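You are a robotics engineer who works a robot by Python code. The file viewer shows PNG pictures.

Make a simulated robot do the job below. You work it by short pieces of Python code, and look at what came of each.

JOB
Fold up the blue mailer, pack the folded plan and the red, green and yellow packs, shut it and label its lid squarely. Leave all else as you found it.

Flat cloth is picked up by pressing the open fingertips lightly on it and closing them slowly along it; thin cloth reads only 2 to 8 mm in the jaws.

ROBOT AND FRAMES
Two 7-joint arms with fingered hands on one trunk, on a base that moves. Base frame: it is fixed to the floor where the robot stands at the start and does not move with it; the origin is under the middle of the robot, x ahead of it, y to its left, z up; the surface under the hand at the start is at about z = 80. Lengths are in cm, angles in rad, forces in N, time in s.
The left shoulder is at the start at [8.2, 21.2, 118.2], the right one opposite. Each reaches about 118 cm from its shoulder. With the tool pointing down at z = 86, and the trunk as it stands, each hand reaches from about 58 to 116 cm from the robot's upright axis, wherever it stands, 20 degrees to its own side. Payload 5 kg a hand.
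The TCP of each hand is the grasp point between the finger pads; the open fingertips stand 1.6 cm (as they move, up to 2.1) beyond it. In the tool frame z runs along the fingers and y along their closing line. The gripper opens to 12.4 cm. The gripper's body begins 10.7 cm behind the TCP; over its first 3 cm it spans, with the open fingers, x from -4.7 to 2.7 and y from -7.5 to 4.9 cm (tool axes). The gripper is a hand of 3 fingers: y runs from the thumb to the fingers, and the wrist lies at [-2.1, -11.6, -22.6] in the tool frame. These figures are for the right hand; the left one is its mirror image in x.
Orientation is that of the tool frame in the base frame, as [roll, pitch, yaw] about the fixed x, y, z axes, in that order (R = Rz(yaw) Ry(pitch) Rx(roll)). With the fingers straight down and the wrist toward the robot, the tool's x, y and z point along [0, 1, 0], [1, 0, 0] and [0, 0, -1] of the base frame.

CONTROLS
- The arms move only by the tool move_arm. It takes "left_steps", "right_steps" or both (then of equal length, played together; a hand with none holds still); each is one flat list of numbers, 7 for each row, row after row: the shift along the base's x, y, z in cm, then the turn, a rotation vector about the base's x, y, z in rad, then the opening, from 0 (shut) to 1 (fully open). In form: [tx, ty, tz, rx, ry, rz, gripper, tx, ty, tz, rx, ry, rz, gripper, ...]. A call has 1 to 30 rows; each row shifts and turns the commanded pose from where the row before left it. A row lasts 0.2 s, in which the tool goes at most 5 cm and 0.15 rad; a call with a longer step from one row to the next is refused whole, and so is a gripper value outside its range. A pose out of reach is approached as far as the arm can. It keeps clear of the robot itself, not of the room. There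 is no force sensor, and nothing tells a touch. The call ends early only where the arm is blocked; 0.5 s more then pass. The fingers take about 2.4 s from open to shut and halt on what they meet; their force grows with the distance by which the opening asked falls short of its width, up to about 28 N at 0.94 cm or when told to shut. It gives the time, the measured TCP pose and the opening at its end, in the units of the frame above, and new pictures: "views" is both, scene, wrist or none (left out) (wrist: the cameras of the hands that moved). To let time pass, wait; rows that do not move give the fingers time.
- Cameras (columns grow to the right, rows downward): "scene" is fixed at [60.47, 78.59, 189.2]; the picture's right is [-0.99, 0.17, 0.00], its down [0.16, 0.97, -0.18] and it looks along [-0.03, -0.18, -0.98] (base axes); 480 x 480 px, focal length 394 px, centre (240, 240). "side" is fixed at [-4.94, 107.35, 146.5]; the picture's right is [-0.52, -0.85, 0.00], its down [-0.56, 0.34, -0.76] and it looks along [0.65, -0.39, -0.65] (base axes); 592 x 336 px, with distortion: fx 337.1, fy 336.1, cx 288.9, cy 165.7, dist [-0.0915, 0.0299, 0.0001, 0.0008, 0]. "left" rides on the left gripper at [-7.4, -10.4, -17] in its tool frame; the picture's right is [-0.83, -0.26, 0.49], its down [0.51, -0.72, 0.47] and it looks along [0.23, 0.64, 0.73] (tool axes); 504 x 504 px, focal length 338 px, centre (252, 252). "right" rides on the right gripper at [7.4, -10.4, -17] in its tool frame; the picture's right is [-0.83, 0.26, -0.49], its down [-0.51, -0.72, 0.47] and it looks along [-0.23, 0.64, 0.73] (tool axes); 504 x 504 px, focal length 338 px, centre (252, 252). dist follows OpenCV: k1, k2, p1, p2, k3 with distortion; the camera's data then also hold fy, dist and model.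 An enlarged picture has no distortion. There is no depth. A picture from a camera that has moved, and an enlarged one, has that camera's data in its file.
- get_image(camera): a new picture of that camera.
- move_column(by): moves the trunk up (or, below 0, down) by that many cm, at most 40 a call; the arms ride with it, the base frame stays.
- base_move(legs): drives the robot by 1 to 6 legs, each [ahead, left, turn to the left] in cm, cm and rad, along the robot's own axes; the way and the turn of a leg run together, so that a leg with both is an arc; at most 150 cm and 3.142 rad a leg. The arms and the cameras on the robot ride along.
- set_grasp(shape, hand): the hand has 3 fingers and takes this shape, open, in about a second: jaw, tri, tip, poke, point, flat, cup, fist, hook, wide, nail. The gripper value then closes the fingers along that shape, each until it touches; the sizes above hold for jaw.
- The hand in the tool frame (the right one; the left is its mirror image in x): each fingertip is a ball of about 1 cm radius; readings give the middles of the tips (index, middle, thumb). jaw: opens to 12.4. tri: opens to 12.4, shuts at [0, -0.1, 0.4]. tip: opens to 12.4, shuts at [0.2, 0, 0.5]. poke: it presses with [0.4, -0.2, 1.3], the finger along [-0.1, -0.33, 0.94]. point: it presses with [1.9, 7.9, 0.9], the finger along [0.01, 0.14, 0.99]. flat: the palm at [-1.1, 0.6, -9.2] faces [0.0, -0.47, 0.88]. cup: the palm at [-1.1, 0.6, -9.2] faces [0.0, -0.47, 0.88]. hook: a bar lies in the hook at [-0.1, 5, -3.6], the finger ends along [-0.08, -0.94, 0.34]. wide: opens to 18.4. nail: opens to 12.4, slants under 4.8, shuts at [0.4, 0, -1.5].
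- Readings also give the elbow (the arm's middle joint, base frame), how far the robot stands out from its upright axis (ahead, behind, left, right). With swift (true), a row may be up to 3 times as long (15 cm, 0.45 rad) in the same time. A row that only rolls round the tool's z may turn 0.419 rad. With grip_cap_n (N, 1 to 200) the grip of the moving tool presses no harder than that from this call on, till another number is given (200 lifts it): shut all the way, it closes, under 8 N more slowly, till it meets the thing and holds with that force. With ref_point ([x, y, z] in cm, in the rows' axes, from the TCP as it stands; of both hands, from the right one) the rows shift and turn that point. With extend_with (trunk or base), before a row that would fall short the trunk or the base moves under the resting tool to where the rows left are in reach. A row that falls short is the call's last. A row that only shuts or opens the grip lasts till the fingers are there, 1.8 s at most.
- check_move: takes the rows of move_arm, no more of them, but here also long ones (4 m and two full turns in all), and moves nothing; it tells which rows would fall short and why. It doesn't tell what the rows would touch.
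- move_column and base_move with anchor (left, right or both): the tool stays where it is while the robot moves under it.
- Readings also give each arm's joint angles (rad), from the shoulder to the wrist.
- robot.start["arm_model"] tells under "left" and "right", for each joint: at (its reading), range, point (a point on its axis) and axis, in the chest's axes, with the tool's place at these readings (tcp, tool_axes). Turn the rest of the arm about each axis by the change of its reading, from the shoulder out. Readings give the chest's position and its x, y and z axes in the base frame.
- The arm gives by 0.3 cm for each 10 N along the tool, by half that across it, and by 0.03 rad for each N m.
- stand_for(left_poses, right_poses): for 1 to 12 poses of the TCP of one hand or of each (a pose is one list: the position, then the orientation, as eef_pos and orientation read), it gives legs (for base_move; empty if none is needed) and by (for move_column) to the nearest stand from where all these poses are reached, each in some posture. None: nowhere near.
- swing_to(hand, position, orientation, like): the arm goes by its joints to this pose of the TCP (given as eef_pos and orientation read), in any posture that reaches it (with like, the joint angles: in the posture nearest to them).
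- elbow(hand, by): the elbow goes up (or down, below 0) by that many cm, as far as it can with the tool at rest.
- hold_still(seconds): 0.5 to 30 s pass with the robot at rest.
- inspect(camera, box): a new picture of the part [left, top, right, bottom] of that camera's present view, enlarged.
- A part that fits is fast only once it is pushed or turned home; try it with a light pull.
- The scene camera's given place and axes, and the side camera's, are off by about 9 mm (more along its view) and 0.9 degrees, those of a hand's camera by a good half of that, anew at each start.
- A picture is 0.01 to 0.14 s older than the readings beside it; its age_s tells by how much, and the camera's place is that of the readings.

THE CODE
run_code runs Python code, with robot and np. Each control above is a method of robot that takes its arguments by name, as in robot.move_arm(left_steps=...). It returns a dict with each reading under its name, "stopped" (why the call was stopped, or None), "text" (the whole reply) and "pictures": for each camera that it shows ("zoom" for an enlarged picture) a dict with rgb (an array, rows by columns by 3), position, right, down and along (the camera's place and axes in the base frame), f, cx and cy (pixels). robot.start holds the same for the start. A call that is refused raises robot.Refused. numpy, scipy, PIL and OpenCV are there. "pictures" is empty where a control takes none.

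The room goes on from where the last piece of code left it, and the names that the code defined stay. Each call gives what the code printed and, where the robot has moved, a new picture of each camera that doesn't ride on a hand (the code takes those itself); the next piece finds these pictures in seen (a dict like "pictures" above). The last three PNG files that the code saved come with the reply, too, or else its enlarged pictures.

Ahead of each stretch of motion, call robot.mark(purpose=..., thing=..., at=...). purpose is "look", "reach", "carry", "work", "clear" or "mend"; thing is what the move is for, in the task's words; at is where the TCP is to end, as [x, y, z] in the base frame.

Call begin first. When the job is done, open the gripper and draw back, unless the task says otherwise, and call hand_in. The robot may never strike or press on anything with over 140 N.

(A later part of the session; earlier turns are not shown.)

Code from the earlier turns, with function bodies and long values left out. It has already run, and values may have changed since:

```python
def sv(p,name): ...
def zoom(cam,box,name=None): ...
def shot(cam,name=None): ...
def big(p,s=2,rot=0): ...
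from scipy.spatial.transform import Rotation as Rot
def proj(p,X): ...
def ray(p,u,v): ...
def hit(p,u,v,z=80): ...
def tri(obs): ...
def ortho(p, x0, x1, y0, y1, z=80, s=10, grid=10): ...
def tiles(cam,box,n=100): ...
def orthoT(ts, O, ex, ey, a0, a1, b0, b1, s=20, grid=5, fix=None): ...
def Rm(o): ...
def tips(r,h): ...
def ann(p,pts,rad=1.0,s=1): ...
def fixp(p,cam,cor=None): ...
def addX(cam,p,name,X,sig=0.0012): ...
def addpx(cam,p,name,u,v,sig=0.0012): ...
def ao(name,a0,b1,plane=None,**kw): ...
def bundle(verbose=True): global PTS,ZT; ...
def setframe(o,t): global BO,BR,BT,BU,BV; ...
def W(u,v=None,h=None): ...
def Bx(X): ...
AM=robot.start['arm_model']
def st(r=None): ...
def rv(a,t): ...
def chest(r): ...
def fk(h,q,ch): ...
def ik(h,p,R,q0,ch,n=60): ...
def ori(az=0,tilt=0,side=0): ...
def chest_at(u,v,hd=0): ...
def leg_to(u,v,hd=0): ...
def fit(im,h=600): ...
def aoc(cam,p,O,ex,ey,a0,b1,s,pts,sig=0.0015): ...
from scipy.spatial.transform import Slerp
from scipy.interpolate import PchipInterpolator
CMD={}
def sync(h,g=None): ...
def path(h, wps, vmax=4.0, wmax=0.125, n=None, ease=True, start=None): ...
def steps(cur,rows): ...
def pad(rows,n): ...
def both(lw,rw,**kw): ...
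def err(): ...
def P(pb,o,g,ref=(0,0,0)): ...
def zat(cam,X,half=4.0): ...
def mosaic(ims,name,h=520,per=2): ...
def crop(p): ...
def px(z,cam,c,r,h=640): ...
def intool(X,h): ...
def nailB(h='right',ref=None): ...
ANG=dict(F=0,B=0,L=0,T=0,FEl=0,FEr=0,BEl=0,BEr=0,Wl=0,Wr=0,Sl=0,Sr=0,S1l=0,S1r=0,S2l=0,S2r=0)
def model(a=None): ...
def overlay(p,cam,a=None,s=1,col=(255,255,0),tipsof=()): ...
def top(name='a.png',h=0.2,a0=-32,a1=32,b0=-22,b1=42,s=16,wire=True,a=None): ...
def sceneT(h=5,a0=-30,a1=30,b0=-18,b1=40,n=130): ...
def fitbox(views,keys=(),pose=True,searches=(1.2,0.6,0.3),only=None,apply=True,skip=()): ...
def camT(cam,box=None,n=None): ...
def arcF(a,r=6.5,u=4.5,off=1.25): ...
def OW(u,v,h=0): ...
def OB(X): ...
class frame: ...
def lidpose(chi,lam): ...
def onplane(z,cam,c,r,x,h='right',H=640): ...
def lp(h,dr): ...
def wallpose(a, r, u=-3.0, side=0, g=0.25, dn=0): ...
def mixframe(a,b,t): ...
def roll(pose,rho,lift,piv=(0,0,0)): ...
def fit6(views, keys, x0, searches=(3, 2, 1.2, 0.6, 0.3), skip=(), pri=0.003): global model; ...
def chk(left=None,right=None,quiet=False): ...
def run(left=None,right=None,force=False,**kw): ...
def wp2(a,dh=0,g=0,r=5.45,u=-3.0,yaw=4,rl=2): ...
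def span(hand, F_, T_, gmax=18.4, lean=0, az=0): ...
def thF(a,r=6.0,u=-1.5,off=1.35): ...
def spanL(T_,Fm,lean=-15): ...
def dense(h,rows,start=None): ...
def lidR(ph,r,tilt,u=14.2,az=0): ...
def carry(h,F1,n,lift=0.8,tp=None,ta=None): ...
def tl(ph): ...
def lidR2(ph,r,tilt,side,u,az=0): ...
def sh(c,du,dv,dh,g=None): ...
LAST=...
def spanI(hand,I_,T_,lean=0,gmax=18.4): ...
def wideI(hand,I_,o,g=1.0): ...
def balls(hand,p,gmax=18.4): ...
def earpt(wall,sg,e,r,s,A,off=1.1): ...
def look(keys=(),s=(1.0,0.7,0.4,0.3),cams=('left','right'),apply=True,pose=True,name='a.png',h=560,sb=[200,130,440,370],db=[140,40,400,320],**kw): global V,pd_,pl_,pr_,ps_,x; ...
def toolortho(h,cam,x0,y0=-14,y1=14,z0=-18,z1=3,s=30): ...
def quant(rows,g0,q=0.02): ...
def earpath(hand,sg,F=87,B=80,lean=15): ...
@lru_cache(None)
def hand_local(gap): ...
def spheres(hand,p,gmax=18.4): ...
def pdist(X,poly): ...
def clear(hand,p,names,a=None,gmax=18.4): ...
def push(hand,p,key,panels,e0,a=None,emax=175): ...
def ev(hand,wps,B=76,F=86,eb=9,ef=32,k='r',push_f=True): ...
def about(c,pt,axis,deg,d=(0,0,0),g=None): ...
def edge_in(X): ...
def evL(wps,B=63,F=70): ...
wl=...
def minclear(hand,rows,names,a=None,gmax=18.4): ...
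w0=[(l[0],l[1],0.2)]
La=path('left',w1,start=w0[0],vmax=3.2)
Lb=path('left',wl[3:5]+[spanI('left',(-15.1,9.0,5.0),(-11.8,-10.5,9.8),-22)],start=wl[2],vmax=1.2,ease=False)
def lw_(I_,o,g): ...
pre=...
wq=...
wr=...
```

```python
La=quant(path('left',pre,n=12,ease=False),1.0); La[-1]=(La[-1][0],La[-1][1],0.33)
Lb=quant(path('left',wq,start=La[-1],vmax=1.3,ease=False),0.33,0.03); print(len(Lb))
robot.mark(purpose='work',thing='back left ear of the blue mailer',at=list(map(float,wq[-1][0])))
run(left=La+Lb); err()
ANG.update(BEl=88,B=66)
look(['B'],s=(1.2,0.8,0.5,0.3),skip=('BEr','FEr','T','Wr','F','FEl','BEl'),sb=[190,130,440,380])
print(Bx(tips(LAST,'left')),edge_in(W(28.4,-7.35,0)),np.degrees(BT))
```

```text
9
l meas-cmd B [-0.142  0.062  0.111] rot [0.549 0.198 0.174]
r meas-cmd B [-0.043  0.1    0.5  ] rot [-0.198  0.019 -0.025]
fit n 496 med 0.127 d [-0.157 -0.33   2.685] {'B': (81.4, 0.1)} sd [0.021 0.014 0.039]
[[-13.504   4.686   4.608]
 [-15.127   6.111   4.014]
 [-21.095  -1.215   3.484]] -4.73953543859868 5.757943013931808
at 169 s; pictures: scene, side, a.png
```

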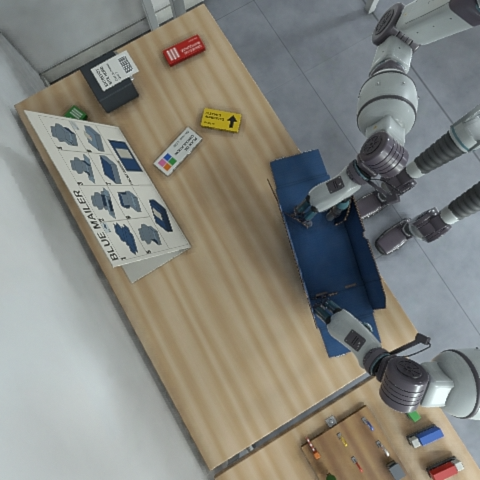

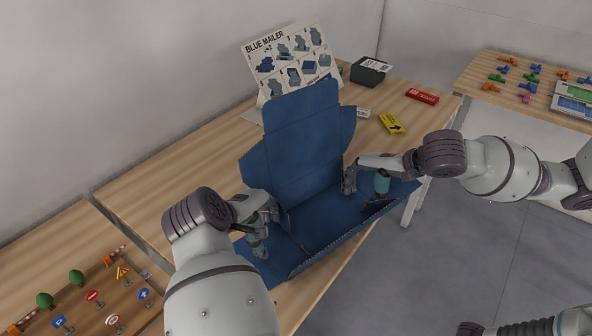

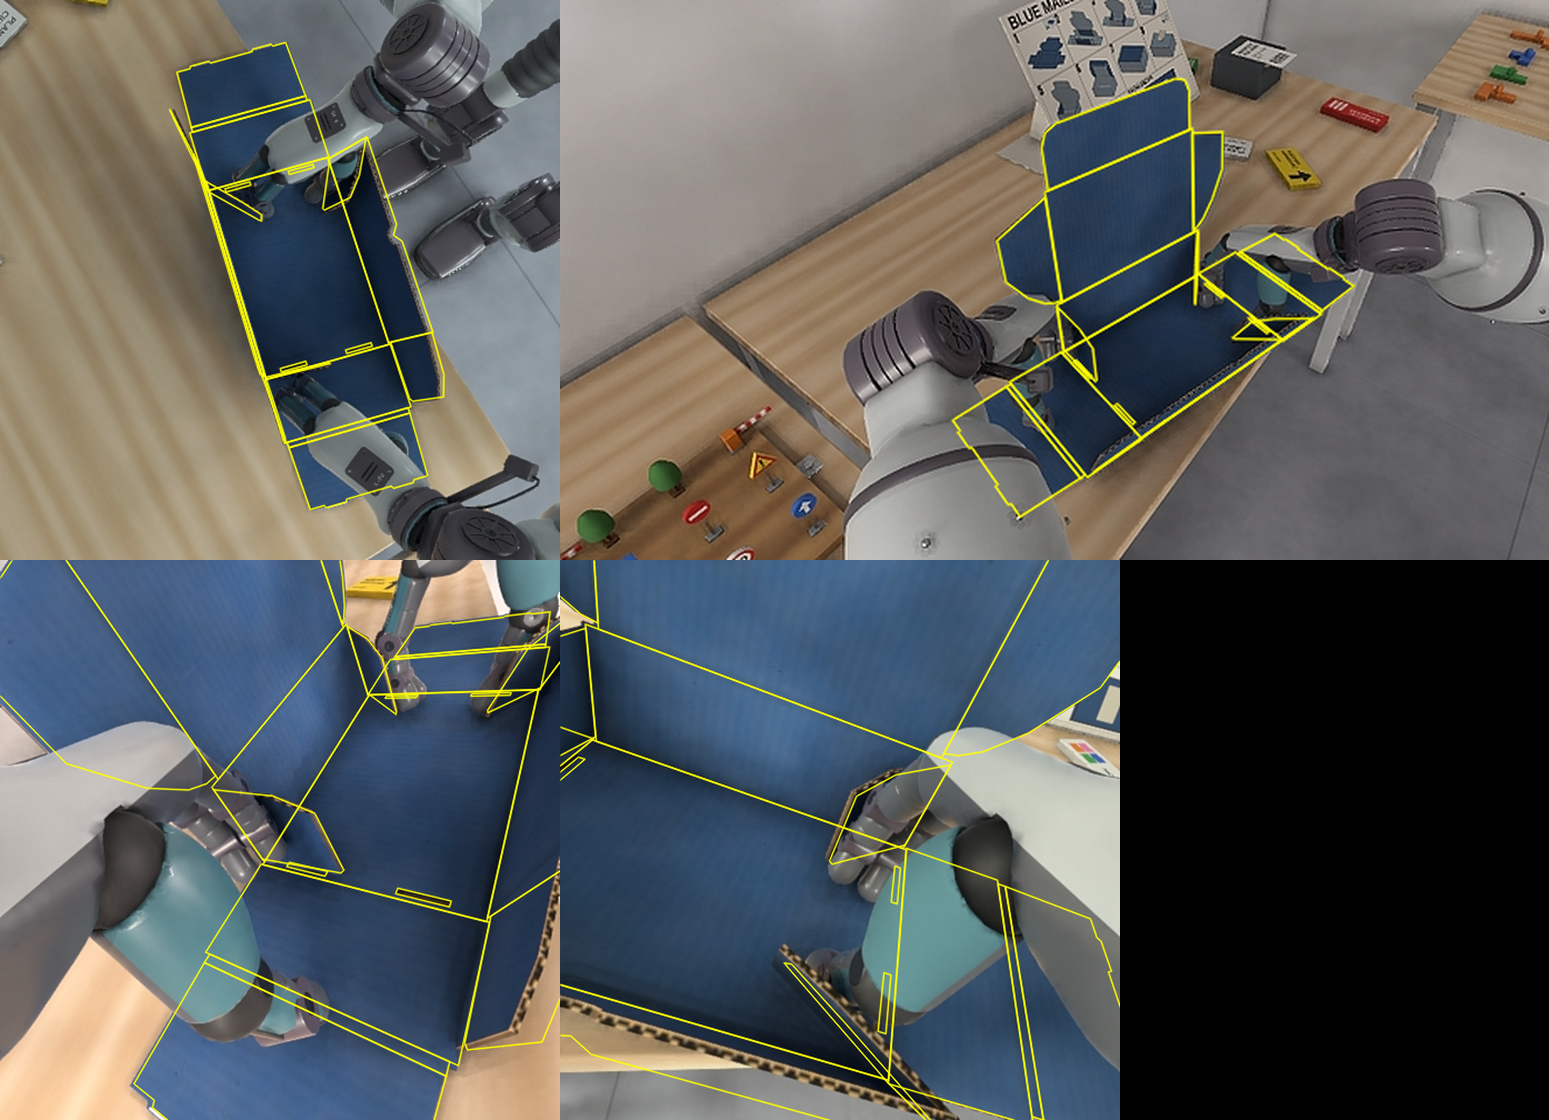

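```python
ANG.update(F=74)
wr=[spanI('left',I_,T_,-15) for I_,T_ in[((-13.6,4.0,4.4),(-22.3,-4.2,3.0)),((-13.5,3.6,4.2),(-22.2,-9.8,2.5)),((-13.3,3.4,4.1),(-18.5,-11.0,2.3)),((-13.2,3.2,4.0),(-18.0,-7.4,2.5)),((-13.0,3.1,4.0),(-17.0,-5.2,3.0)),((-12.6,3.0,4.0),(-15.2,-3.8,3.3)),((-11.8,3.0,4.0),(-12.9,-3.3,3.4)),((-9.5,3.2,3.9),(-10.2,-3.4,3.3)),((-7.0,3.8,3.7),(-7.7,-4.3,3.0))]]
ev('left',wr,B=78,F=74,eb=85,ef=0,k='l')
La=path('left',wr[:3],n=9,ease=False); Lb=path('left',wr[3:7],start=wr[2],n=10,ease=False); Lc=path('left',wr[7:],start=wr[6],n=5,ease=False)
L_=quant(La+Lb+Lc,CMD['left'][2],0.03); print([round(r[2],2) for r in L_]); print(chk(L_,None))
```

```text
[[-13.6, 4.0, 4.4], [-22.3, -4.2, 3.0]] g0.54 | B 90 (0.04, 'imid', [-12.0, 4.9, 6.0]) | F 0 (4.03, 'tdist', [-19.5, -8.4, 1.8]) | {'Wl': 2.22, 'L': 3.86, 'B': 2.61, 'table': 1.96, 'F': 10.0}
[[-13.5, 3.6, 4.2], [-22.2, -9.8, 2.5]] g0.76 | B 90 (0.38, 'idist', [-12.0, 3.6, 4.2]) | F 0 (1.5, 'tdist', [-19.5, -9.1, 4.2]) | {'Wl': 4.56, 'L': 5.05, 'B': 3.99, 'table': 1.47, 'F': 8.93}
[[-13.3, 3.4, 4.1], [-18.5, -11.0, 2.3]] g0.73 | B 90 (0.18, 'idist', [-12.0, 3.4, 4.1]) | F 13 (0.07, 'tprox', [-18.7, -8.1, 6.6]) | {'Wl': 5.15, 'L': 5.24, 'B': 4.22, 'table': 1.26, 'F': 5.6}
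[[-13.2, 3.2, 4.0], [-18.0, -7.4, 2.5]] g0.52 | B 91 (0.07, 'imid', [-11.9, 4.2, 5.6]) | F 34 (0.03, 'tprox', [-18.2, -5.6, 7.0]) | {'Wl': 4.12, 'L': 4.63, 'B': 3.71, 'table': 1.46, 'F': 4.93}
[[-13.0, 3.1, 4.0], [-17.0, -5.2, 3.0]] g0.39 | B 96 (0.07, 'imid', [-11.5, 4.5, 5.3]) | F 49 (0.02, 'tprox', [-16.9, -4.1, 7.4]) | {'Wl': 3.37, 'L': 3.89, 'B': 3.4, 'table': 1.96, 'F': 4.86}
[[-12.6, 3.0, 4.0], [-15.2, -3.8, 3.3]] g0.28 | B 100 (0.02, 'imid', [-11.3, 4.7, 5.1]) | F 69 (0.08, 'tdist', [-14.1, -3.4, 3.4]) | {'Wl': 3.16, 'L': 3.37, 'B': 3.11, 'table': 2.25, 'F': 4.62}
[[-11.8, 3.0, 4.0], [-12.9, -3.3, 3.4]] g0.23 | B 107 (0.01, 'imid', [-10.8, 4.8, 5.0]) | F 94 (0.08, 'tdist', [-11.7, -3.4, 3.4]) | {'Wl': 3.04, 'L': 3.16, 'B': 2.93, 'table': 2.33, 'F': 4.26}
[[-9.5, 3.2, 3.9], [-10.2, -3.4, 3.3]] g0.25 | B 134 (0.04, 'imid', [-8.8, 5.5, 4.9]) | F 122 (0.04, 'tdist', [-9.2, -4.0, 3.1]) | {'Wl': 2.98, 'L': 2.82, 'B': 2.76, 'table': 2.23, 'F': 4.04}
[[-7.0, 3.8, 3.7], [-7.7, -4.3, 3.0]] g0.33 | B 155 (0.09, 'imid', [-6.7, 6.3, 4.7]) | F 147 (0.04, 'tdist', [-7.1, -5.3, 2.7]) | {'Wl': 2.79, 'L': 2.55, 'B': 2.29, 'table': 1.95, 'F': 3.1}
[0.5, 0.57, 0.63, 0.69, 0.75, 0.75, 0.75, 0.75, 0.75, 0.59, 0.45, 0.37, 0.33, 0.28, 0.28, 0.28, 0.25, 0.25, 0.25, 0.25, 0.25, 0.25, 0.3, 0.33]
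CHECK: every row is in reach
True
at 169 s; pictures: scene, side
```

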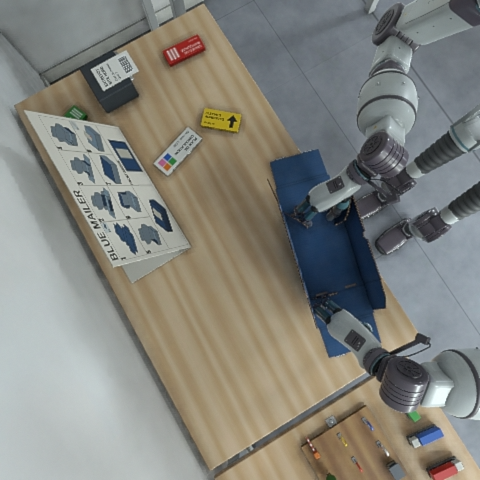

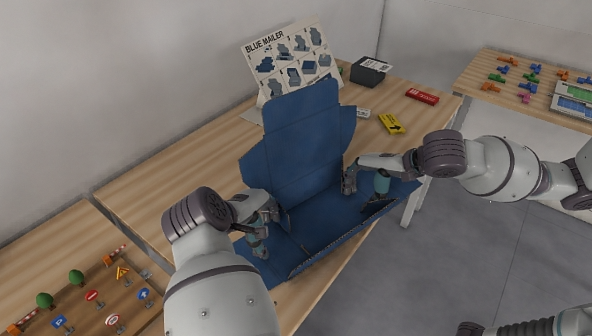

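```python
def path2(h,wps,vmax=4.0,wmax=0.125,gmax=0.052,start=None,ease=False,n=None):
    Q=[start or CMD[h]]+list(wps)
    pos=np.array([p[0] for p in Q]); Rs=Rot.from_matrix([p[1] for p in Q]); gs=np.array([p[2] for p in Q],float)
    d=np.maximum.reduce([np.linalg.norm(np.diff(pos,axis=0),axis=1)/vmax,(Rs[1:]*Rs[:-1].inv()).magnitude()/wmax,np.abs(np.diff(gs))/gmax])+1e-3
    s=np.concatenate([[0],np.cumsum(d)]); Ls=s[-1]
    fp=PchipInterpolator(s,pos) if len(Q)>2 else (lambda t: pos[0]+np.outer(t/Ls,pos[1]-pos[0])); fr=Slerp(s,Rs)
    N=n or max(1,int(np.ceil(Ls))+(1 if ease and Ls>1.5 else 0))
    while True:
        w=np.ones(N)
        if ease and N>2: w[0]=0.55; w[-1]=0.45
        t=np.clip(np.cumsum(w)/w.sum()*Ls,0,Ls); pp=fp(t); rr=fr(t)
        dp=np.linalg.norm(np.diff(np.vstack([pos[:1],pp]),axis=0),axis=1).max(); ra=Rot.concatenate([Rs[:1],rr]); dr=(ra[1:]*ra[:-1].inv()).magnitude().max()
        if dp<4.95 and dr<0.148: break
        N+=1
    return [(pp[i],rr[i].as_matrix(),float(np.interp(t[i],s,gs))) for i in range(N)]
wr=[spanI('left',I_,T_,-15) for I_,T_ in[((-13.6,4.0,4.4),(-22.3,-4.2,3.0)),((-13.5,3.6,4.2),(-22.0,-10.0,2.5)),((-13.3,3.4,4.1),(-17.8,-11.2,2.3)),((-13.2,3.2,4.0),(-17.3,-7.6,2.5)),((-13.0,3.1,4.0),(-16.4,-5.5,3.0)),((-12.6,3.0,4.0),(-15.0,-3.9,3.3)),((-11.8,3.0,4.0),(-12.9,-3.3,3.4)),((-9.5,3.2,3.9),(-10.2,-3.4,3.3)),((-7.0,3.8,3.7),(-7.7,-4.3,3.0))]]
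L_=quant(path2('left',wr,vmax=1.4,wmax=0.11),CMD['left'][2],0.03); print(len(L_),[round(r[2],2) for r in L_])
robot.mark(purpose='work',thing='left ears of the blue mailer',at=list(map(float,wr[-1][0])))
run(left=L_); err()
ANG.update(BEl=148,FEl=146,B=60,F=66)
look(['B'],s=(1.2,0.8,0.5,0.3),skip=('BEr','FEr','T','Wr','F','FEl','BEl'),sb=[190,130,440,380])
print(Bx(tips(LAST,'left')),Bx(tips(LAST,'right')),edge_in(W(28.4,-7.35,0)),np.degrees(BT))
```

```text
24 [0.45, 0.5, 0.55, 0.6, 0.65, 0.7, 0.75, 0.75, 0.75, 0.71, 0.66, 0.61, 0.56, 0.51, 0.46, 0.41, 0.36, 0.31, 0.27, 0.27, 0.24, 0.24, 0.29, 0.33]
l meas-cmd B [-0.166 -0.018  0.125] rot [ 0.404  0.362 -0.087]
r meas-cmd B [0.151 0.083 0.55 ] rot [-0.206 -0.201  0.089]
fit n 304 med 0.047 d [ 0.76  -0.432  2.755] {'B': (55.6, 0.1)} sd [0.016 0.013 0.032]
[[-7.816  3.373  3.818]
 [-9.979  3.885  3.287]
 [-8.738 -1.311  3.555]] [[ 7.055  2.194  2.476]
 [ 9.254  2.087  1.801]
 [ 7.349 -4.057  1.779]] -4.109120787465458 8.512930144968264
at 175 s; pictures: scene, side, a.png
```

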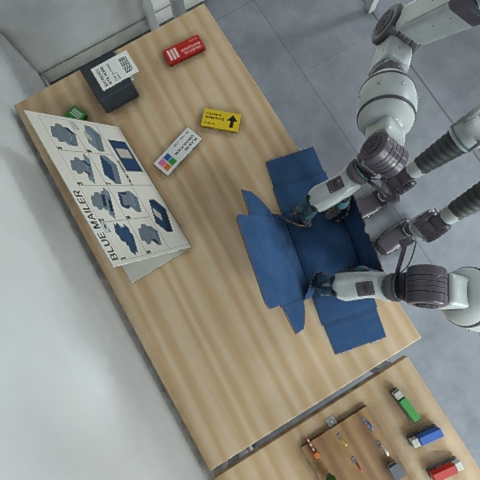

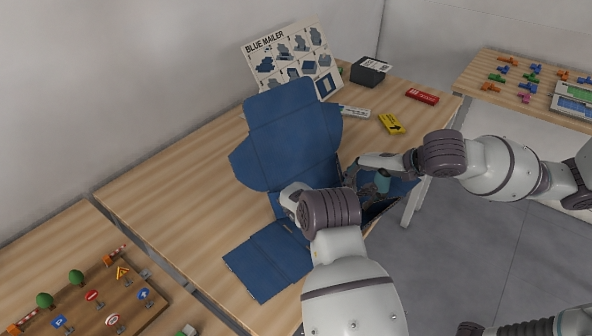

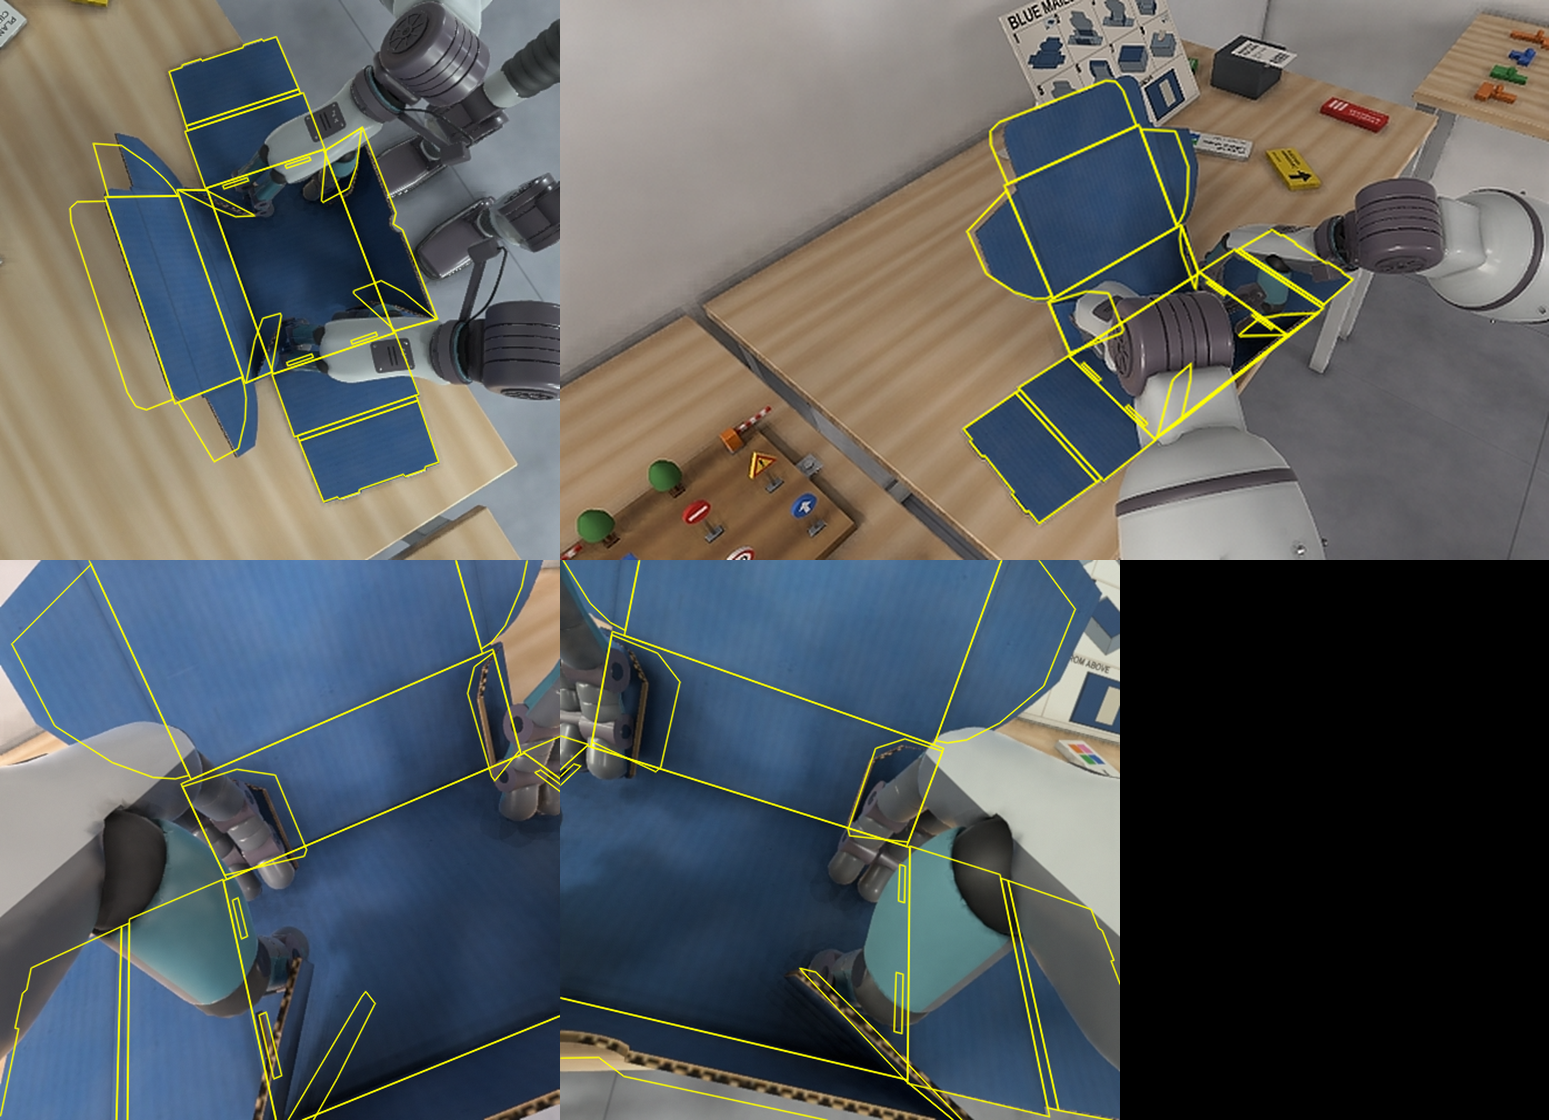

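```python
print(LAST['left_fingertips'],LAST['left_finger_gap'],CMD['left'][2],balls('left',CMD['left']))
z1=zat('left',W(-9,-3,4),7); z2=zat('right',W(-9,-2,4),9); z3=zat('scene',W(-8,-3,4),12); z4=zat('side',W(-3,-3,6),16)
mosaic([z['rgb'] for z in(z1,z2,z3,z4)],'a.png',640,2)
```

```text
[[-0.8, 2.79, 0.32], [1.45, 3.19, 0.31], [-0.08, -1.93, 0.08]] 4.59 0.3296673647149861 [[-7.548  4.595  3.7  ]
 [-9.911  4.741  3.068]
 [-8.636 -3.452  3.   ]]
at 175 s; pictures: a.png
```

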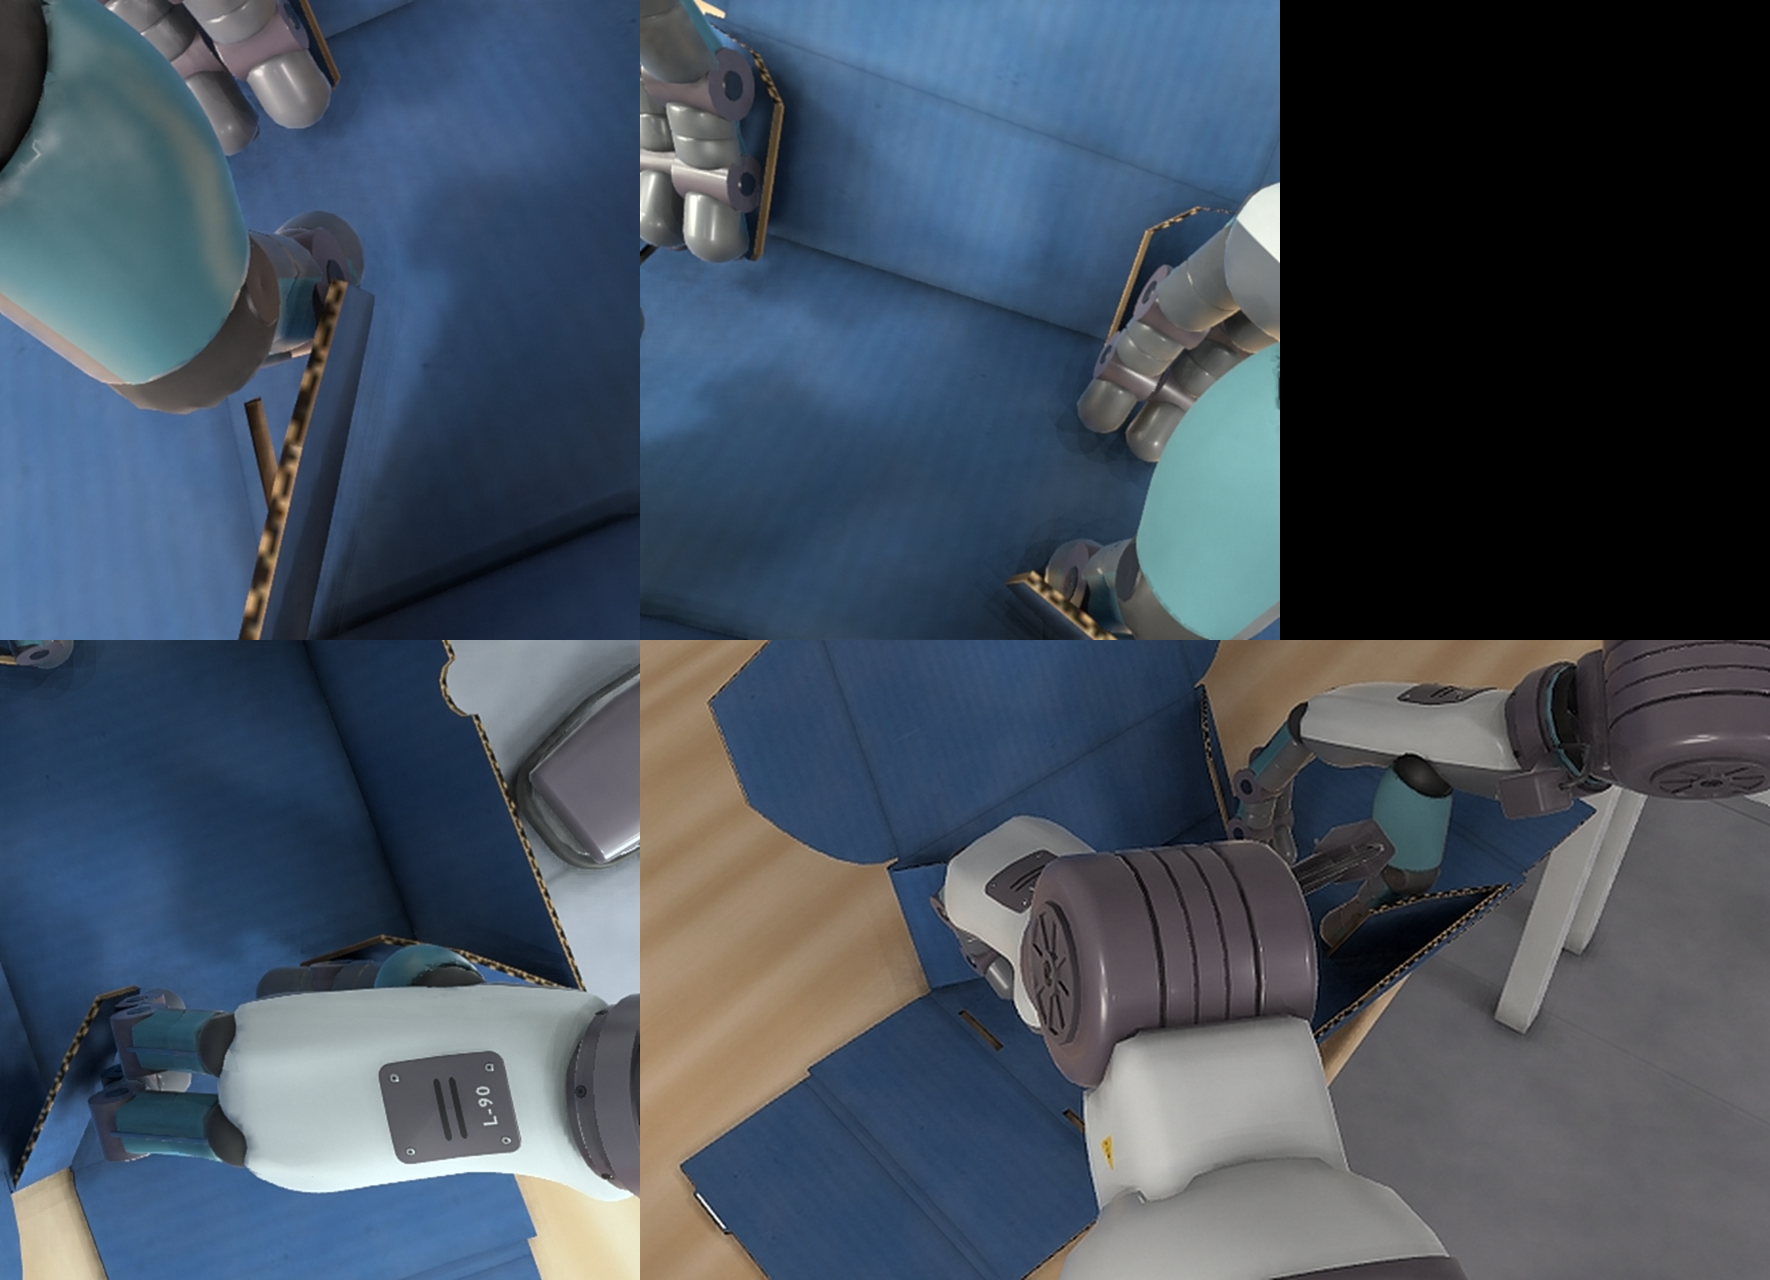

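```python
LAST=robot.hold_still(seconds=1.0)
print(LAST['left_fingertips'],LAST['left_finger_gap'],LAST['right_fingertips'],LAST['right_finger_gap'],CMD['right'][2]*18.4); err()
ANG.update(B=63,F=68,FEl=122,BEl=138)
look(['B'],s=(0.6,0.4,0.3),skip=('BEr','FEr','T','Wr','F','FEl','BEl'),sb=[190,130,440,380])
print(Bx(tips(LAST,'left')))
```

```text
[[-0.78, 3.78, 0.43], [1.63, 3.93, 0.43], [0.01, -3.88, 0.29]] 5.76 [[0.8, 3.22, 0.4], [-1.5, 3.29, 0.5], [-0.17, -3.0, 0.29]] 4.52 4.741896577529199
l meas-cmd B [-0.121  0.024  0.115] rot [ 0.421  0.342 -0.087]
r meas-cmd B [0.154 0.076 0.55 ] rot [-0.215 -0.191  0.089]
fit n 303 med 0.048 d [-0.127  0.014  0.055] {'B': (63.6, 0.1)} sd [0.014 0.013 0.033]
[[-7.596  4.394  3.762]
 [-9.919  4.668  3.164]
 [-8.67  -3.211  3.19 ]]
at 176 s; pictures: scene, side, a.png
```

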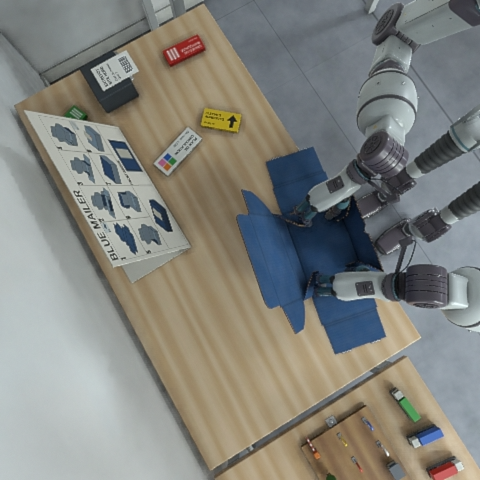

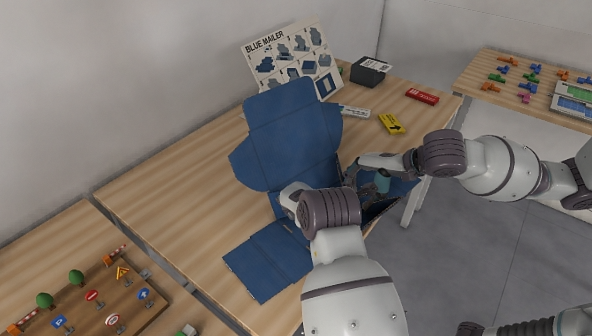

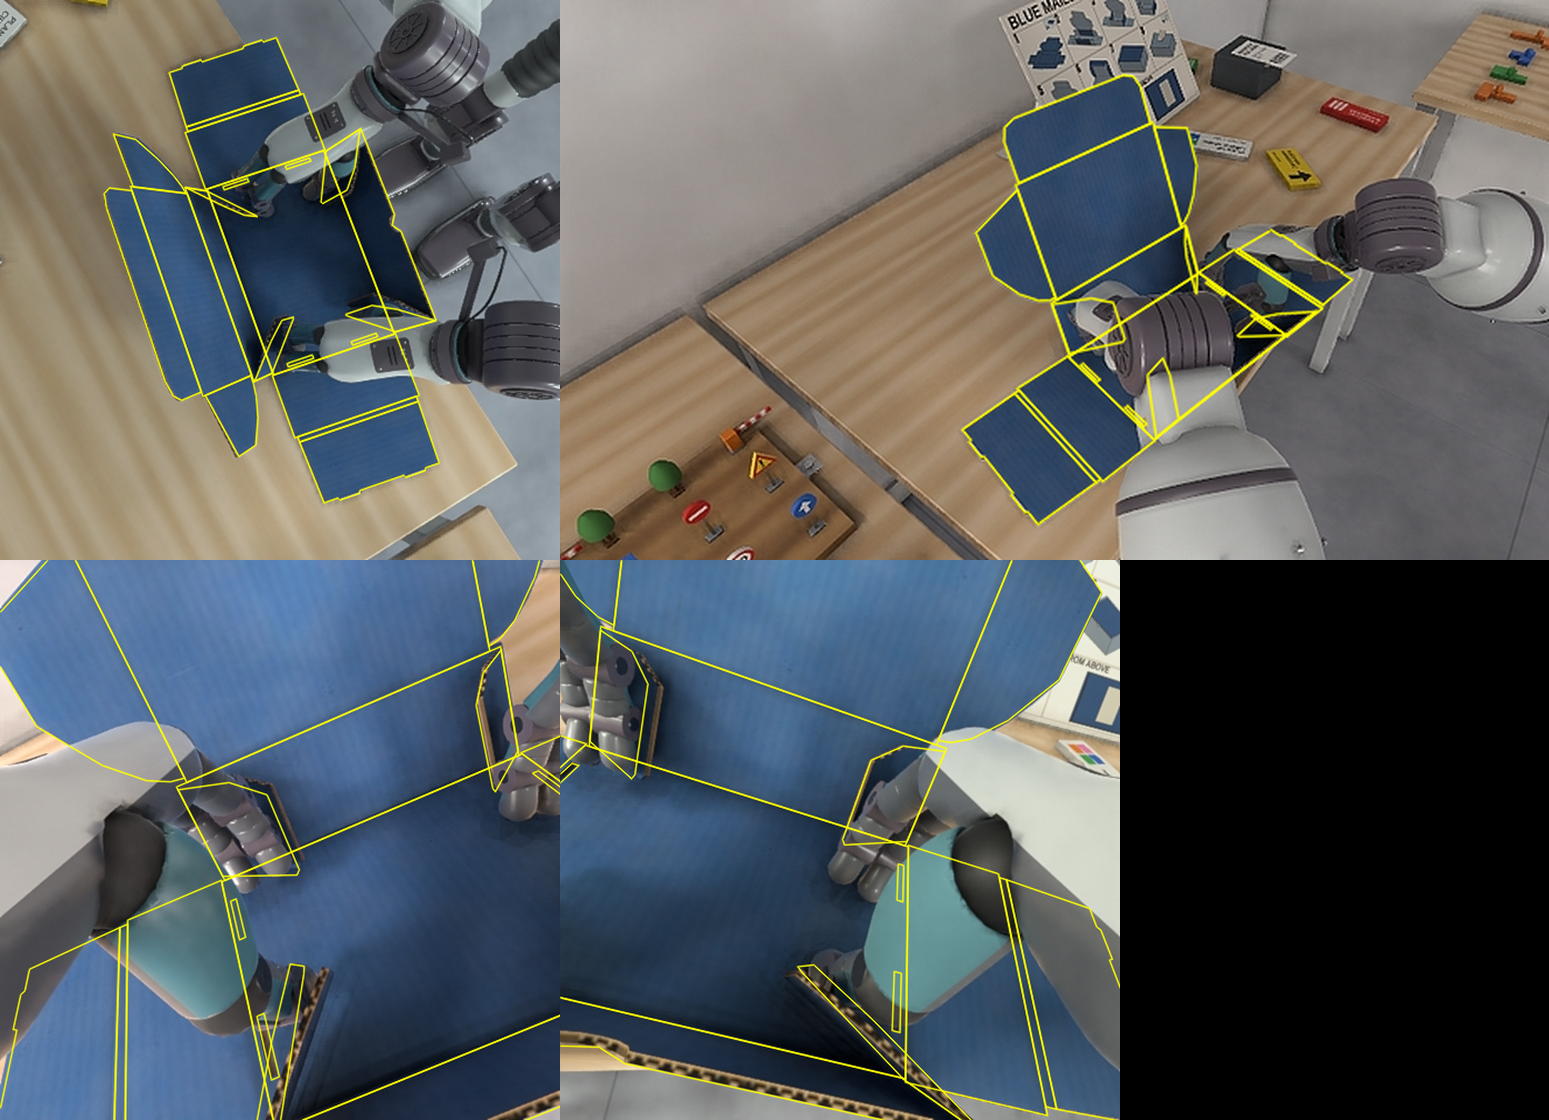

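```python
l=CMD['left']; r=CMD['right']
L0=[sh(l,0.6,-0.3,-0.3),sh(l,1.2,-0.55,-0.8),sh(l,1.2,-0.55,-1.3),sh(l,1.2,-0.55,-1.65)]
print(balls('left',L0[-1]))
gR=r[2]
w1=[sh(r,0.2,0,1.5),sh(r,2.5,0.3,2.3),sh(r,5.5,0.5,2.8),sh(r,7.3,0.4,4.0)]
w2=[sh(r,7.3,-0.5,8.0),P((11,-7.5,12.5),(0,10,18),gR),wallpose(74,11.5,5.5,20,gR),wallpose(72,8.5,4.5,20,0.22),wallpose(72,5.5,4.5,20,0.2)]
Ra=path2('right',w1,vmax=1.5); Rb=path2('right',w2,start=w1[-1],vmax=3.0,ease=True)
Rb=quant(Rb,gR,0.03)
print(len(Ra),len(Rb),minclear('right',Rb,['FEr','BEr','F','Wr'],dict(F=70,FEr=85,BEr=80,B=63)))
print(chk(pad(L0,len(L0)+len(Ra+Rb)),[r]*3+Ra+Rb+[Rb[-1]]))
```

```text
[[-6.217  4.039  2.05 ]
 [-8.58   4.187  1.418]
 [-7.313 -4.007  1.35 ]]
7 10 {'FEr': (0.76, 'tdist', 0), 'BEr': (0.24, 'idist', 0), 'F': (1.57, 'tprox', 9), 'Wr': (7.3, 'imid', 0)}
CHECK: right hand would fall short: row 12, 13, 14, 15, 16 (row 12: joint 4 at its end (1 is at the shoulder); short by 1.4 cm and 0.0 rad; another posture of the arm reaches the last pose; with extend_with the robot looks for a place from which the rows are in reach)
False
at 176 s; pictures: scene, side
```

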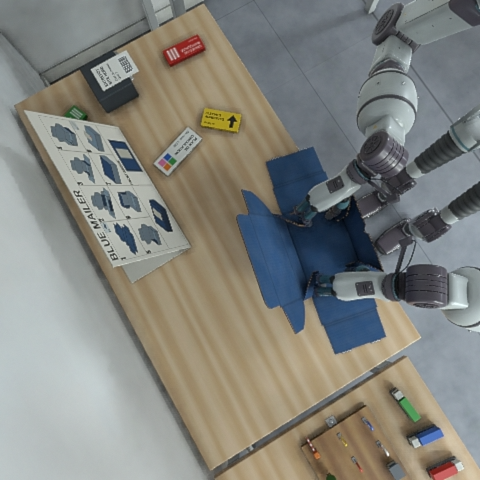

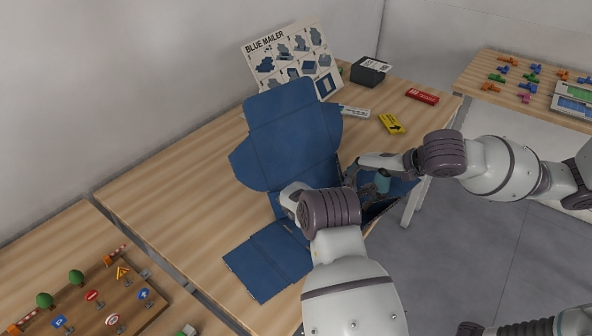

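```python
def sidepose(hand,S,ph,a,v,az,tilt,side,g,gap=0.0,thumb=None):
    sg=1 if hand=='right' else -1; k='r' if sg>0 else 'l'; A={'S'+k:S,'S1'+k:ph/2,'S2'+k:ph/2}
    dr=lambda t:np.array([sg*np.cos(np.radians(t)),0,np.sin(np.radians(t))])
    sp=np.array([sg*12.27,v,0.1])+7.88*dr(S)+0.65*dr(S+ph/2); n=dr(S+ph-90); I_=sp+a*dr(S+ph)+1.1*n
    for _ in range(12):
        if thumb is None: p=wideI(hand,I_,(sg*az,tilt,sg*side),g)
        else: p=spanI(hand,I_,np.array([sg*12.27,v+0.85,0.1])+thumb*dr(S)+(1.15+g)*dr(S-90),sg*side)
        X,r,N=spheres(hand,p); m=np.array([s[0] in'im' for s in N]); d,C=pdist(X[m],model(A)['S2'+k]); sgn=np.sign((X[m]-C)@n); d=(d+0.1)*sgn-0.1-r[m]
        j=d.argmin()
        if abs(d[j]-gap)<0.02: break
        I_=I_+n*(gap-d[j])*0.9
    return p,A,(str(N[m][j]),round(float((C[j]-sp)@dr(S+ph)),1),round(float(C[j][1]),1))
def offtable(hand,p):
    X,r,N=spheres(hand,p); e=edge_in(W(X)); d=np.where(e>0,X[:,2],np.where(X[:,2]>0,np.hypot(e,X[:,2]),-e))-r; j=d.argmin(); return round(d[j],2),str(N[j])
SEQ=[(0,0,4.2,-5.0,20,32,0,.9,0.0,None),(10,0,4.2,-4.8,22,32,0,.9,0,None),(25,0,4.2,-4.0,35,30,0,.9,0,None),(40,0,4.5,-3.3,55,26,0,.85,0,None),(60,0,5,-3,75,26,-5,.75,0,None),(80,0,5.3,-3,88,32,-8,.65,0,None),(90,10,5.3,-3,90,34,-8,.56,0,None),(90,45,5.3,-3,90,32,-8,.44,0,None),(90,70,5.2,-3,90,28,-8,.38,0,None),
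 (90,90,5.2,-3,0,0,-8,0.2,0,6.0),(90,115,5.1,-3,0,0,-8,0,0,5.2),(90,140,5.0,-3,0,0,-8,0,0,4.2),(90,160,4.9,-3,0,0,-8,0,0,3.4),(90,178,4.8,-3,0,0,-8,0,0,3.0)]
def showseq(hand,SEQ,base):
    out=[]; k='r' if hand=='right' else 'l'
    for s in SEQ:
        p,A,c=sidepose(hand,*s); cl=clear(hand,p,['S'+k,'S2'+k,'W'+k,'F','L'],{**base,**A}); out.append(p)
        print(s[:2],balls(hand,p)[[0,2]].round(1).tolist(),'g%.2f'%p[2],c,{n:v[:2] for n,v in cl.items()},offtable(hand,p))
    return out
PS=showseq('right',SEQ,dict(F=88,B=87,L=-1))
```

```text
(0, 0) [[25.0, -5.0, -4.7], [31.2, -19.5, -14.5]] g0.90 ('mprox', 7.6, -7.1) {'Sr': (4.62, 'imid'), 'S2r': (0.0, 'mprox'), 'Wr': (20.94, 'imid'), 'F': (12.46, 'imid'), 'L': (21.38, 'imid')} (-0.33, 'mdist')
(10, 0) [[25.6, -4.8, -2.1], [32.3, -19.1, -12.0]] g0.90 ('iprox', 5.8, -7.4) {'Sr': (4.85, 'imid'), 'S2r': (0.01, 'iprox'), 'Wr': (19.86, 'imid'), 'F': (12.77, 'imid'), 'L': (20.53, 'imid')} (-0.49, 'mdist')
(25, 0) [[25.4, -4.0, 2.0], [35.4, -16.7, -7.3]] g0.90 ('iprox', 7.2, -6.6) {'Sr': (5.06, 'idist'), 'S2r': (0.0, 'iprox'), 'Wr': (17.49, 'imid'), 'F': (12.83, 'idist'), 'L': (18.58, 'idist')} (0.99, 'mdist')
(40, 0) [[24.0, -3.3, 6.3], [37.5, -11.7, -1.4]] g0.85 ('imid', 7.9, -4.8) {'Sr': (4.74, 'idist'), 'S2r': (0.0, 'imid'), 'Wr': (13.94, 'mmid'), 'F': (11.8, 'idist'), 'L': (16.12, 'mdist')} (5.31, 'idist')
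(60, 0) [[20.6, -3.0, 10.9], [34.6, -5.9, 4.0]] g0.75 ('imid', 6.7, -3.3) {'Sr': (4.83, 'idist'), 'S2r': (-0.01, 'imid'), 'Wr': (10.26, 'mdist'), 'F': (9.35, 'idist'), 'L': (12.55, 'mdist')} (4.58, 'tdist')
(80, 0) [[15.9, -3.0, 13.5], [27.8, -2.6, 6.2]] g0.65 ('imid', 7.2, -3.3) {'Sr': (4.95, 'idist'), 'S2r': (-0.01, 'imid'), 'Wr': (8.85, 'mdist'), 'F': (7.42, 'idist'), 'L': (9.35, 'mdist')} (5.15, 'tdist')
(90, 10) [[12.4, -3.0, 14.0], [22.7, -2.2, 7.2]] g0.56 ('idist', 5.3, -3.0) {'Sr': (4.94, 'idist'), 'S2r': (-0.0, 'idist'), 'Wr': (8.27, 'mdist'), 'F': (6.93, 'idist'), 'L': (8.27, 'mdist')} (6.2, 'tdist')
(90, 45) [[9.1, -3.0, 13.1], [17.7, -2.2, 7.9]] g0.44 ('idist', 5.3, -3.0) {'Sr': (4.33, 'tdist'), 'S2r': (-0.0, 'idist'), 'Wr': (8.31, 'mdist'), 'F': (6.24, 'idist'), 'L': (8.1, 'mdist')} (6.81, 'tdist')
(90, 70) [[7.4, -3.0, 11.4], [15.4, -2.2, 7.2]] g0.38 ('idist', 5.2, -3.0) {'Sr': (2.02, 'tdist'), 'S2r': (-0.0, 'idist'), 'Wr': (8.69, 'mdist'), 'F': (5.1, 'idist'), 'L': (7.98, 'mdist')} (6.17, 'tdist')
(90, 90) [[6.6, -3.0, 9.6], [13.6, -2.2, 6.1]] g0.31 ('idist', 5.2, -3.0) {'Sr': (0.22, 'tdist'), 'S2r': (-0.01, 'idist'), 'Wr': (8.91, 'mdist'), 'F': (4.3, 'idist'), 'L': (7.85, 'mdist')} (5.05, 'tdist')
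(90, 115) [[6.6, -3.0, 7.2], [13.4, -2.2, 5.3]] g0.27 ('idist', 5.1, -3.0) {'Sr': (0.01, 'tdist'), 'S2r': (-0.01, 'idist'), 'Wr': (8.76, 'palm'), 'F': (3.8, 'imid'), 'L': (7.75, 'mdist')} (4.26, 'tdist')
(90, 140) [[7.6, -3.0, 5.1], [13.4, -2.2, 4.3]] g0.21 ('idist', 5.0, -3.0) {'Sr': (0.03, 'tdist'), 'S2r': (0.03, 'idist'), 'Wr': (8.75, 'palm'), 'F': (3.44, 'imid'), 'L': (7.84, 'mmid')} (3.25, 'tdist')
(90, 160) [[8.9, -3.0, 3.9], [13.4, -2.2, 3.5]] g0.13 ('idist', 4.9, -3.0) {'Sr': (0.03, 'tdist'), 'S2r': (-0.01, 'idist'), 'Wr': (8.66, 'palm'), 'F': (3.22, 'iprox'), 'L': (7.99, 'mmid')} (2.45, 'tdist')
(90, 178) [[10.3, -3.0, 3.2], [13.4, -2.2, 3.1]] g0.06 ('mdist', 4.5, -0.6) {'Sr': (0.03, 'tdist'), 'S2r': (0.03, 'mdist'), 'Wr': (8.59, 'palm'), 'F': (3.11, 'iprox'), 'L': (8.06, 'mmid')} (2.04, 'tdist')
at 176 s; pictures: none, as the robot has not moved
```

```python
SEQ[:4]=[(0,0,4.6,-5.8,20,48,0,.9,0.0,None),(10,0,4.4,-5.3,22,46,0,.9,0,None),(25,0,4.2,-4.0,35,40,0,.9,0,None),(40,0,4.5,-3.3,55,32,0,.85,0,None)]
PS=[sidepose('right',*s)[0] for s in SEQ]
STR=spanI('left',(-10.6,9.26,4.8),(-8.5,-9.6,8.7),-45)
STR0=[spanI('left',(-15,13.5,6),(-15,-6,11.5),-45),spanI('left',(-10.8,12.8,4.3),(-10,-6,11),-45),STR]
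RP=[CMD['right']]+w1+w2+[wallpose(90,5.5,4.5,20,0),wallpose(90,10,6,20,0.3),P((25,-18,6),(15,30,5),0.8),sh(PS[0],1.5,-4,-1)]+PS
LP=[CMD['left']]+STR0
def reach(h,poses,ch,q0=None):
    q=np.array(LAST[h+'_joint angles']) if q0 is None else q0; worst=0; Q=[]; D=[]
    cur=poses[0]
    for p in poses:
        for r in (path2(h,[p],start=cur,vmax=5,wmax=0.14,gmax=1) if p is not cur else [p]):
            q,e,pts=ik(h,r[0],r[1],q,ch); worst=max(worst,e); Q.append(q)
        cur=p
    Q=np.array(Q); lo,hi=np.array(AM[h]['range']).T
    return round(worst,3),np.minimum(Q-lo,hi-Q).min(0).round(2),Q[:,3].min().round(2)
x_,y_,t_=LAST['robot x, y, heading']; b0=Bx([x_,y_,0]); print(b0,np.degrees(t_-BT),np.array(AM['right']['range']).round(2).tolist())
for da,dl,dt in[(0,0,0),(-6,0,0),(-10,0,0),(-14,0,0),(-10,-6,0),(-10,6,0),(-10,-10,-0.1),(-14,-8,0),(-14,0,-0.15)]:
    pw=np.array([x_+da*np.cos(t_)-dl*np.sin(t_),y_+da*np.sin(t_)+dl*np.cos(t_),0]); b=Bx(pw); ch=chest_at(b[0],b[1],t_+dt-BT)
    print(da,dl,dt,reach('right',RP,ch),reach('left',LP,ch))
```

```text
[  8.645 -50.993 -79.9  ] 14.40788326774151 [[-1.15, 2.97], [-0.4, 2.57], [-2.57, 2.57], [0.03, 2.51], [-2.86, 2.86], [-2.01, 2.01], [-3.0, 3.0]]
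0 0 0 (0.241, array([0.24, 0.06, 1.64, 0.  , 0.74, 0.5 , 0.  ]), 1.93) (0.0, array([1.52, 0.85, 2.03, 0.33, 1.8 , 0.63, 2.23]), 1.93)
-6 0 0 (0.192, array([0.58, 0.87, 0.  , 0.  , 0.68, 0.47, 0.  ]), 1.91) (0.0, array([1.64, 0.8 , 2.03, 0.46, 1.79, 0.62, 2.28]), 1.78)
-10 0 0 (0.036, array([0.63, 0.26, 1.97, 0.  , 0.93, 0.47, 0.56]), 1.9) (0.001, array([1.72, 0.77, 2.03, 0.56, 1.79, 0.62, 2.31]), 1.67)
-14 0 0 (0.002, array([0.74, 0.36, 1.73, 0.03, 1.02, 0.49, 0.55]), 1.86) (0.0, array([1.79, 0.74, 2.03, 0.65, 1.79, 0.63, 2.35]), 1.55)
-10 -6 0 (0.046, array([0.8 , 0.74, 1.75, 0.  , 0.84, 0.41, 0.39]), 1.92) (0.001, array([1.7 , 0.88, 2.09, 0.54, 1.68, 0.65, 2.36]), 1.64)
-10 6 0 (0.005, array([0.52, 0.51, 1.67, 0.  , 1.15, 0.56, 0.62]), 1.85) (0.002, array([1.73, 0.67, 1.97, 0.58, 1.89, 0.61, 2.28]), 1.67)
-10 -10 -0.1 (0.002, array([0.83, 0.62, 0.01, 0.  , 1.06, 0.39, 0.84]), 1.92) (0.0, array([1.59, 1.05, 2.23, 0.5 , 1.56, 0.72, 2.37]), 1.67)
-14 -8 0 (0.002, array([0.87, 0.69, 0.74, 0.02, 0.97, 0.42, 0.1 ]), 1.9) (0.0, array([1.78, 0.87, 2.1 , 0.65, 1.65, 0.65, 2.42]), 1.51)
-14 0 -0.15 (0.002, array([0.88, 0.52, 1.19, 0.07, 1.15, 0.49, 0.53]), 1.82) (0.0, array([1.68, 0.88, 2.15, 0.57, 1.74, 0.67, 2.29]), 1.64)
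at 176 s; pictures: none, as the robot has not moved
```

```python
l=CMD['left']; r=CMD['right']
robot.mark(purpose='work',thing='left ears of the blue mailer',at=list(map(float,sh(l,1.2,-0.55,-0.4)[0])))
run(left=[sh(l,0.6,-0.3,-0.2),sh(l,1.2,-0.55,-0.4)],right=[sh(r,0.1,0,0.7),sh(r,0.2,0,1.4)])
before={h:np.array(LAST[h+'_eef_pos']) for h in('left','right')}
robot.mark(purpose='reach',thing='a stand with room for the side wall',at=list(map(float,CMD['right'][0])))
LAST=robot.base_move(legs=[[-16,0,-0.15]],anchor='both'); print(LAST['stopped'],LAST['text'][:200])
for h in('left','right'):
    print(h,(np.array(LAST[h+'_eef_pos'])-before[h])@BR); sync(h,CMD[h][2])
ANG.update(FEl=147,BEl=152)
look(['B'],s=(1.2,0.8,0.5,0.3),skip=('BEr','FEr','T','Wr','F','FEl','BEl'),sb=[190,130,440,380])
print(Bx(tips(LAST,'left')),Bx(tips(LAST,'right')),edge_in(W(28.4,-7.35,0)),np.degrees(BT),LAST['robot x, y, heading'])
```

```text
None time_s: 180.8
left_eef_pos: [36.38, 75.7, 83.22]
left_orientation: [3.078, 0.258, 1.669]
left_finger_gap: 5.86
left_shape: wide
left_fingertips: [[-0.74, 3.85, 0.43], [1.67, 4.02, 0.36], [0.08, -3.86,
left [-0.042  0.188  0.01 ]
right [-0.136  0.304 -0.06 ]
fit n 327 med 0.044 d [ 0.324 -0.129  0.219] {'B': (61.5, 0.1)} sd [0.013 0.013 0.036]
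[[-6.931  4.288  3.33 ]
 [-9.269  4.583  2.794]
 [-8.074 -3.367  2.84 ]] [[ 6.814  2.655  3.308]
 [ 9.011  2.527  2.627]
 [ 6.817 -3.87   2.551]] -4.13838378653986 8.78665325614536 [-27.04, 47.51, 0.251]
at 181 s; pictures: scene, side, a.png
```

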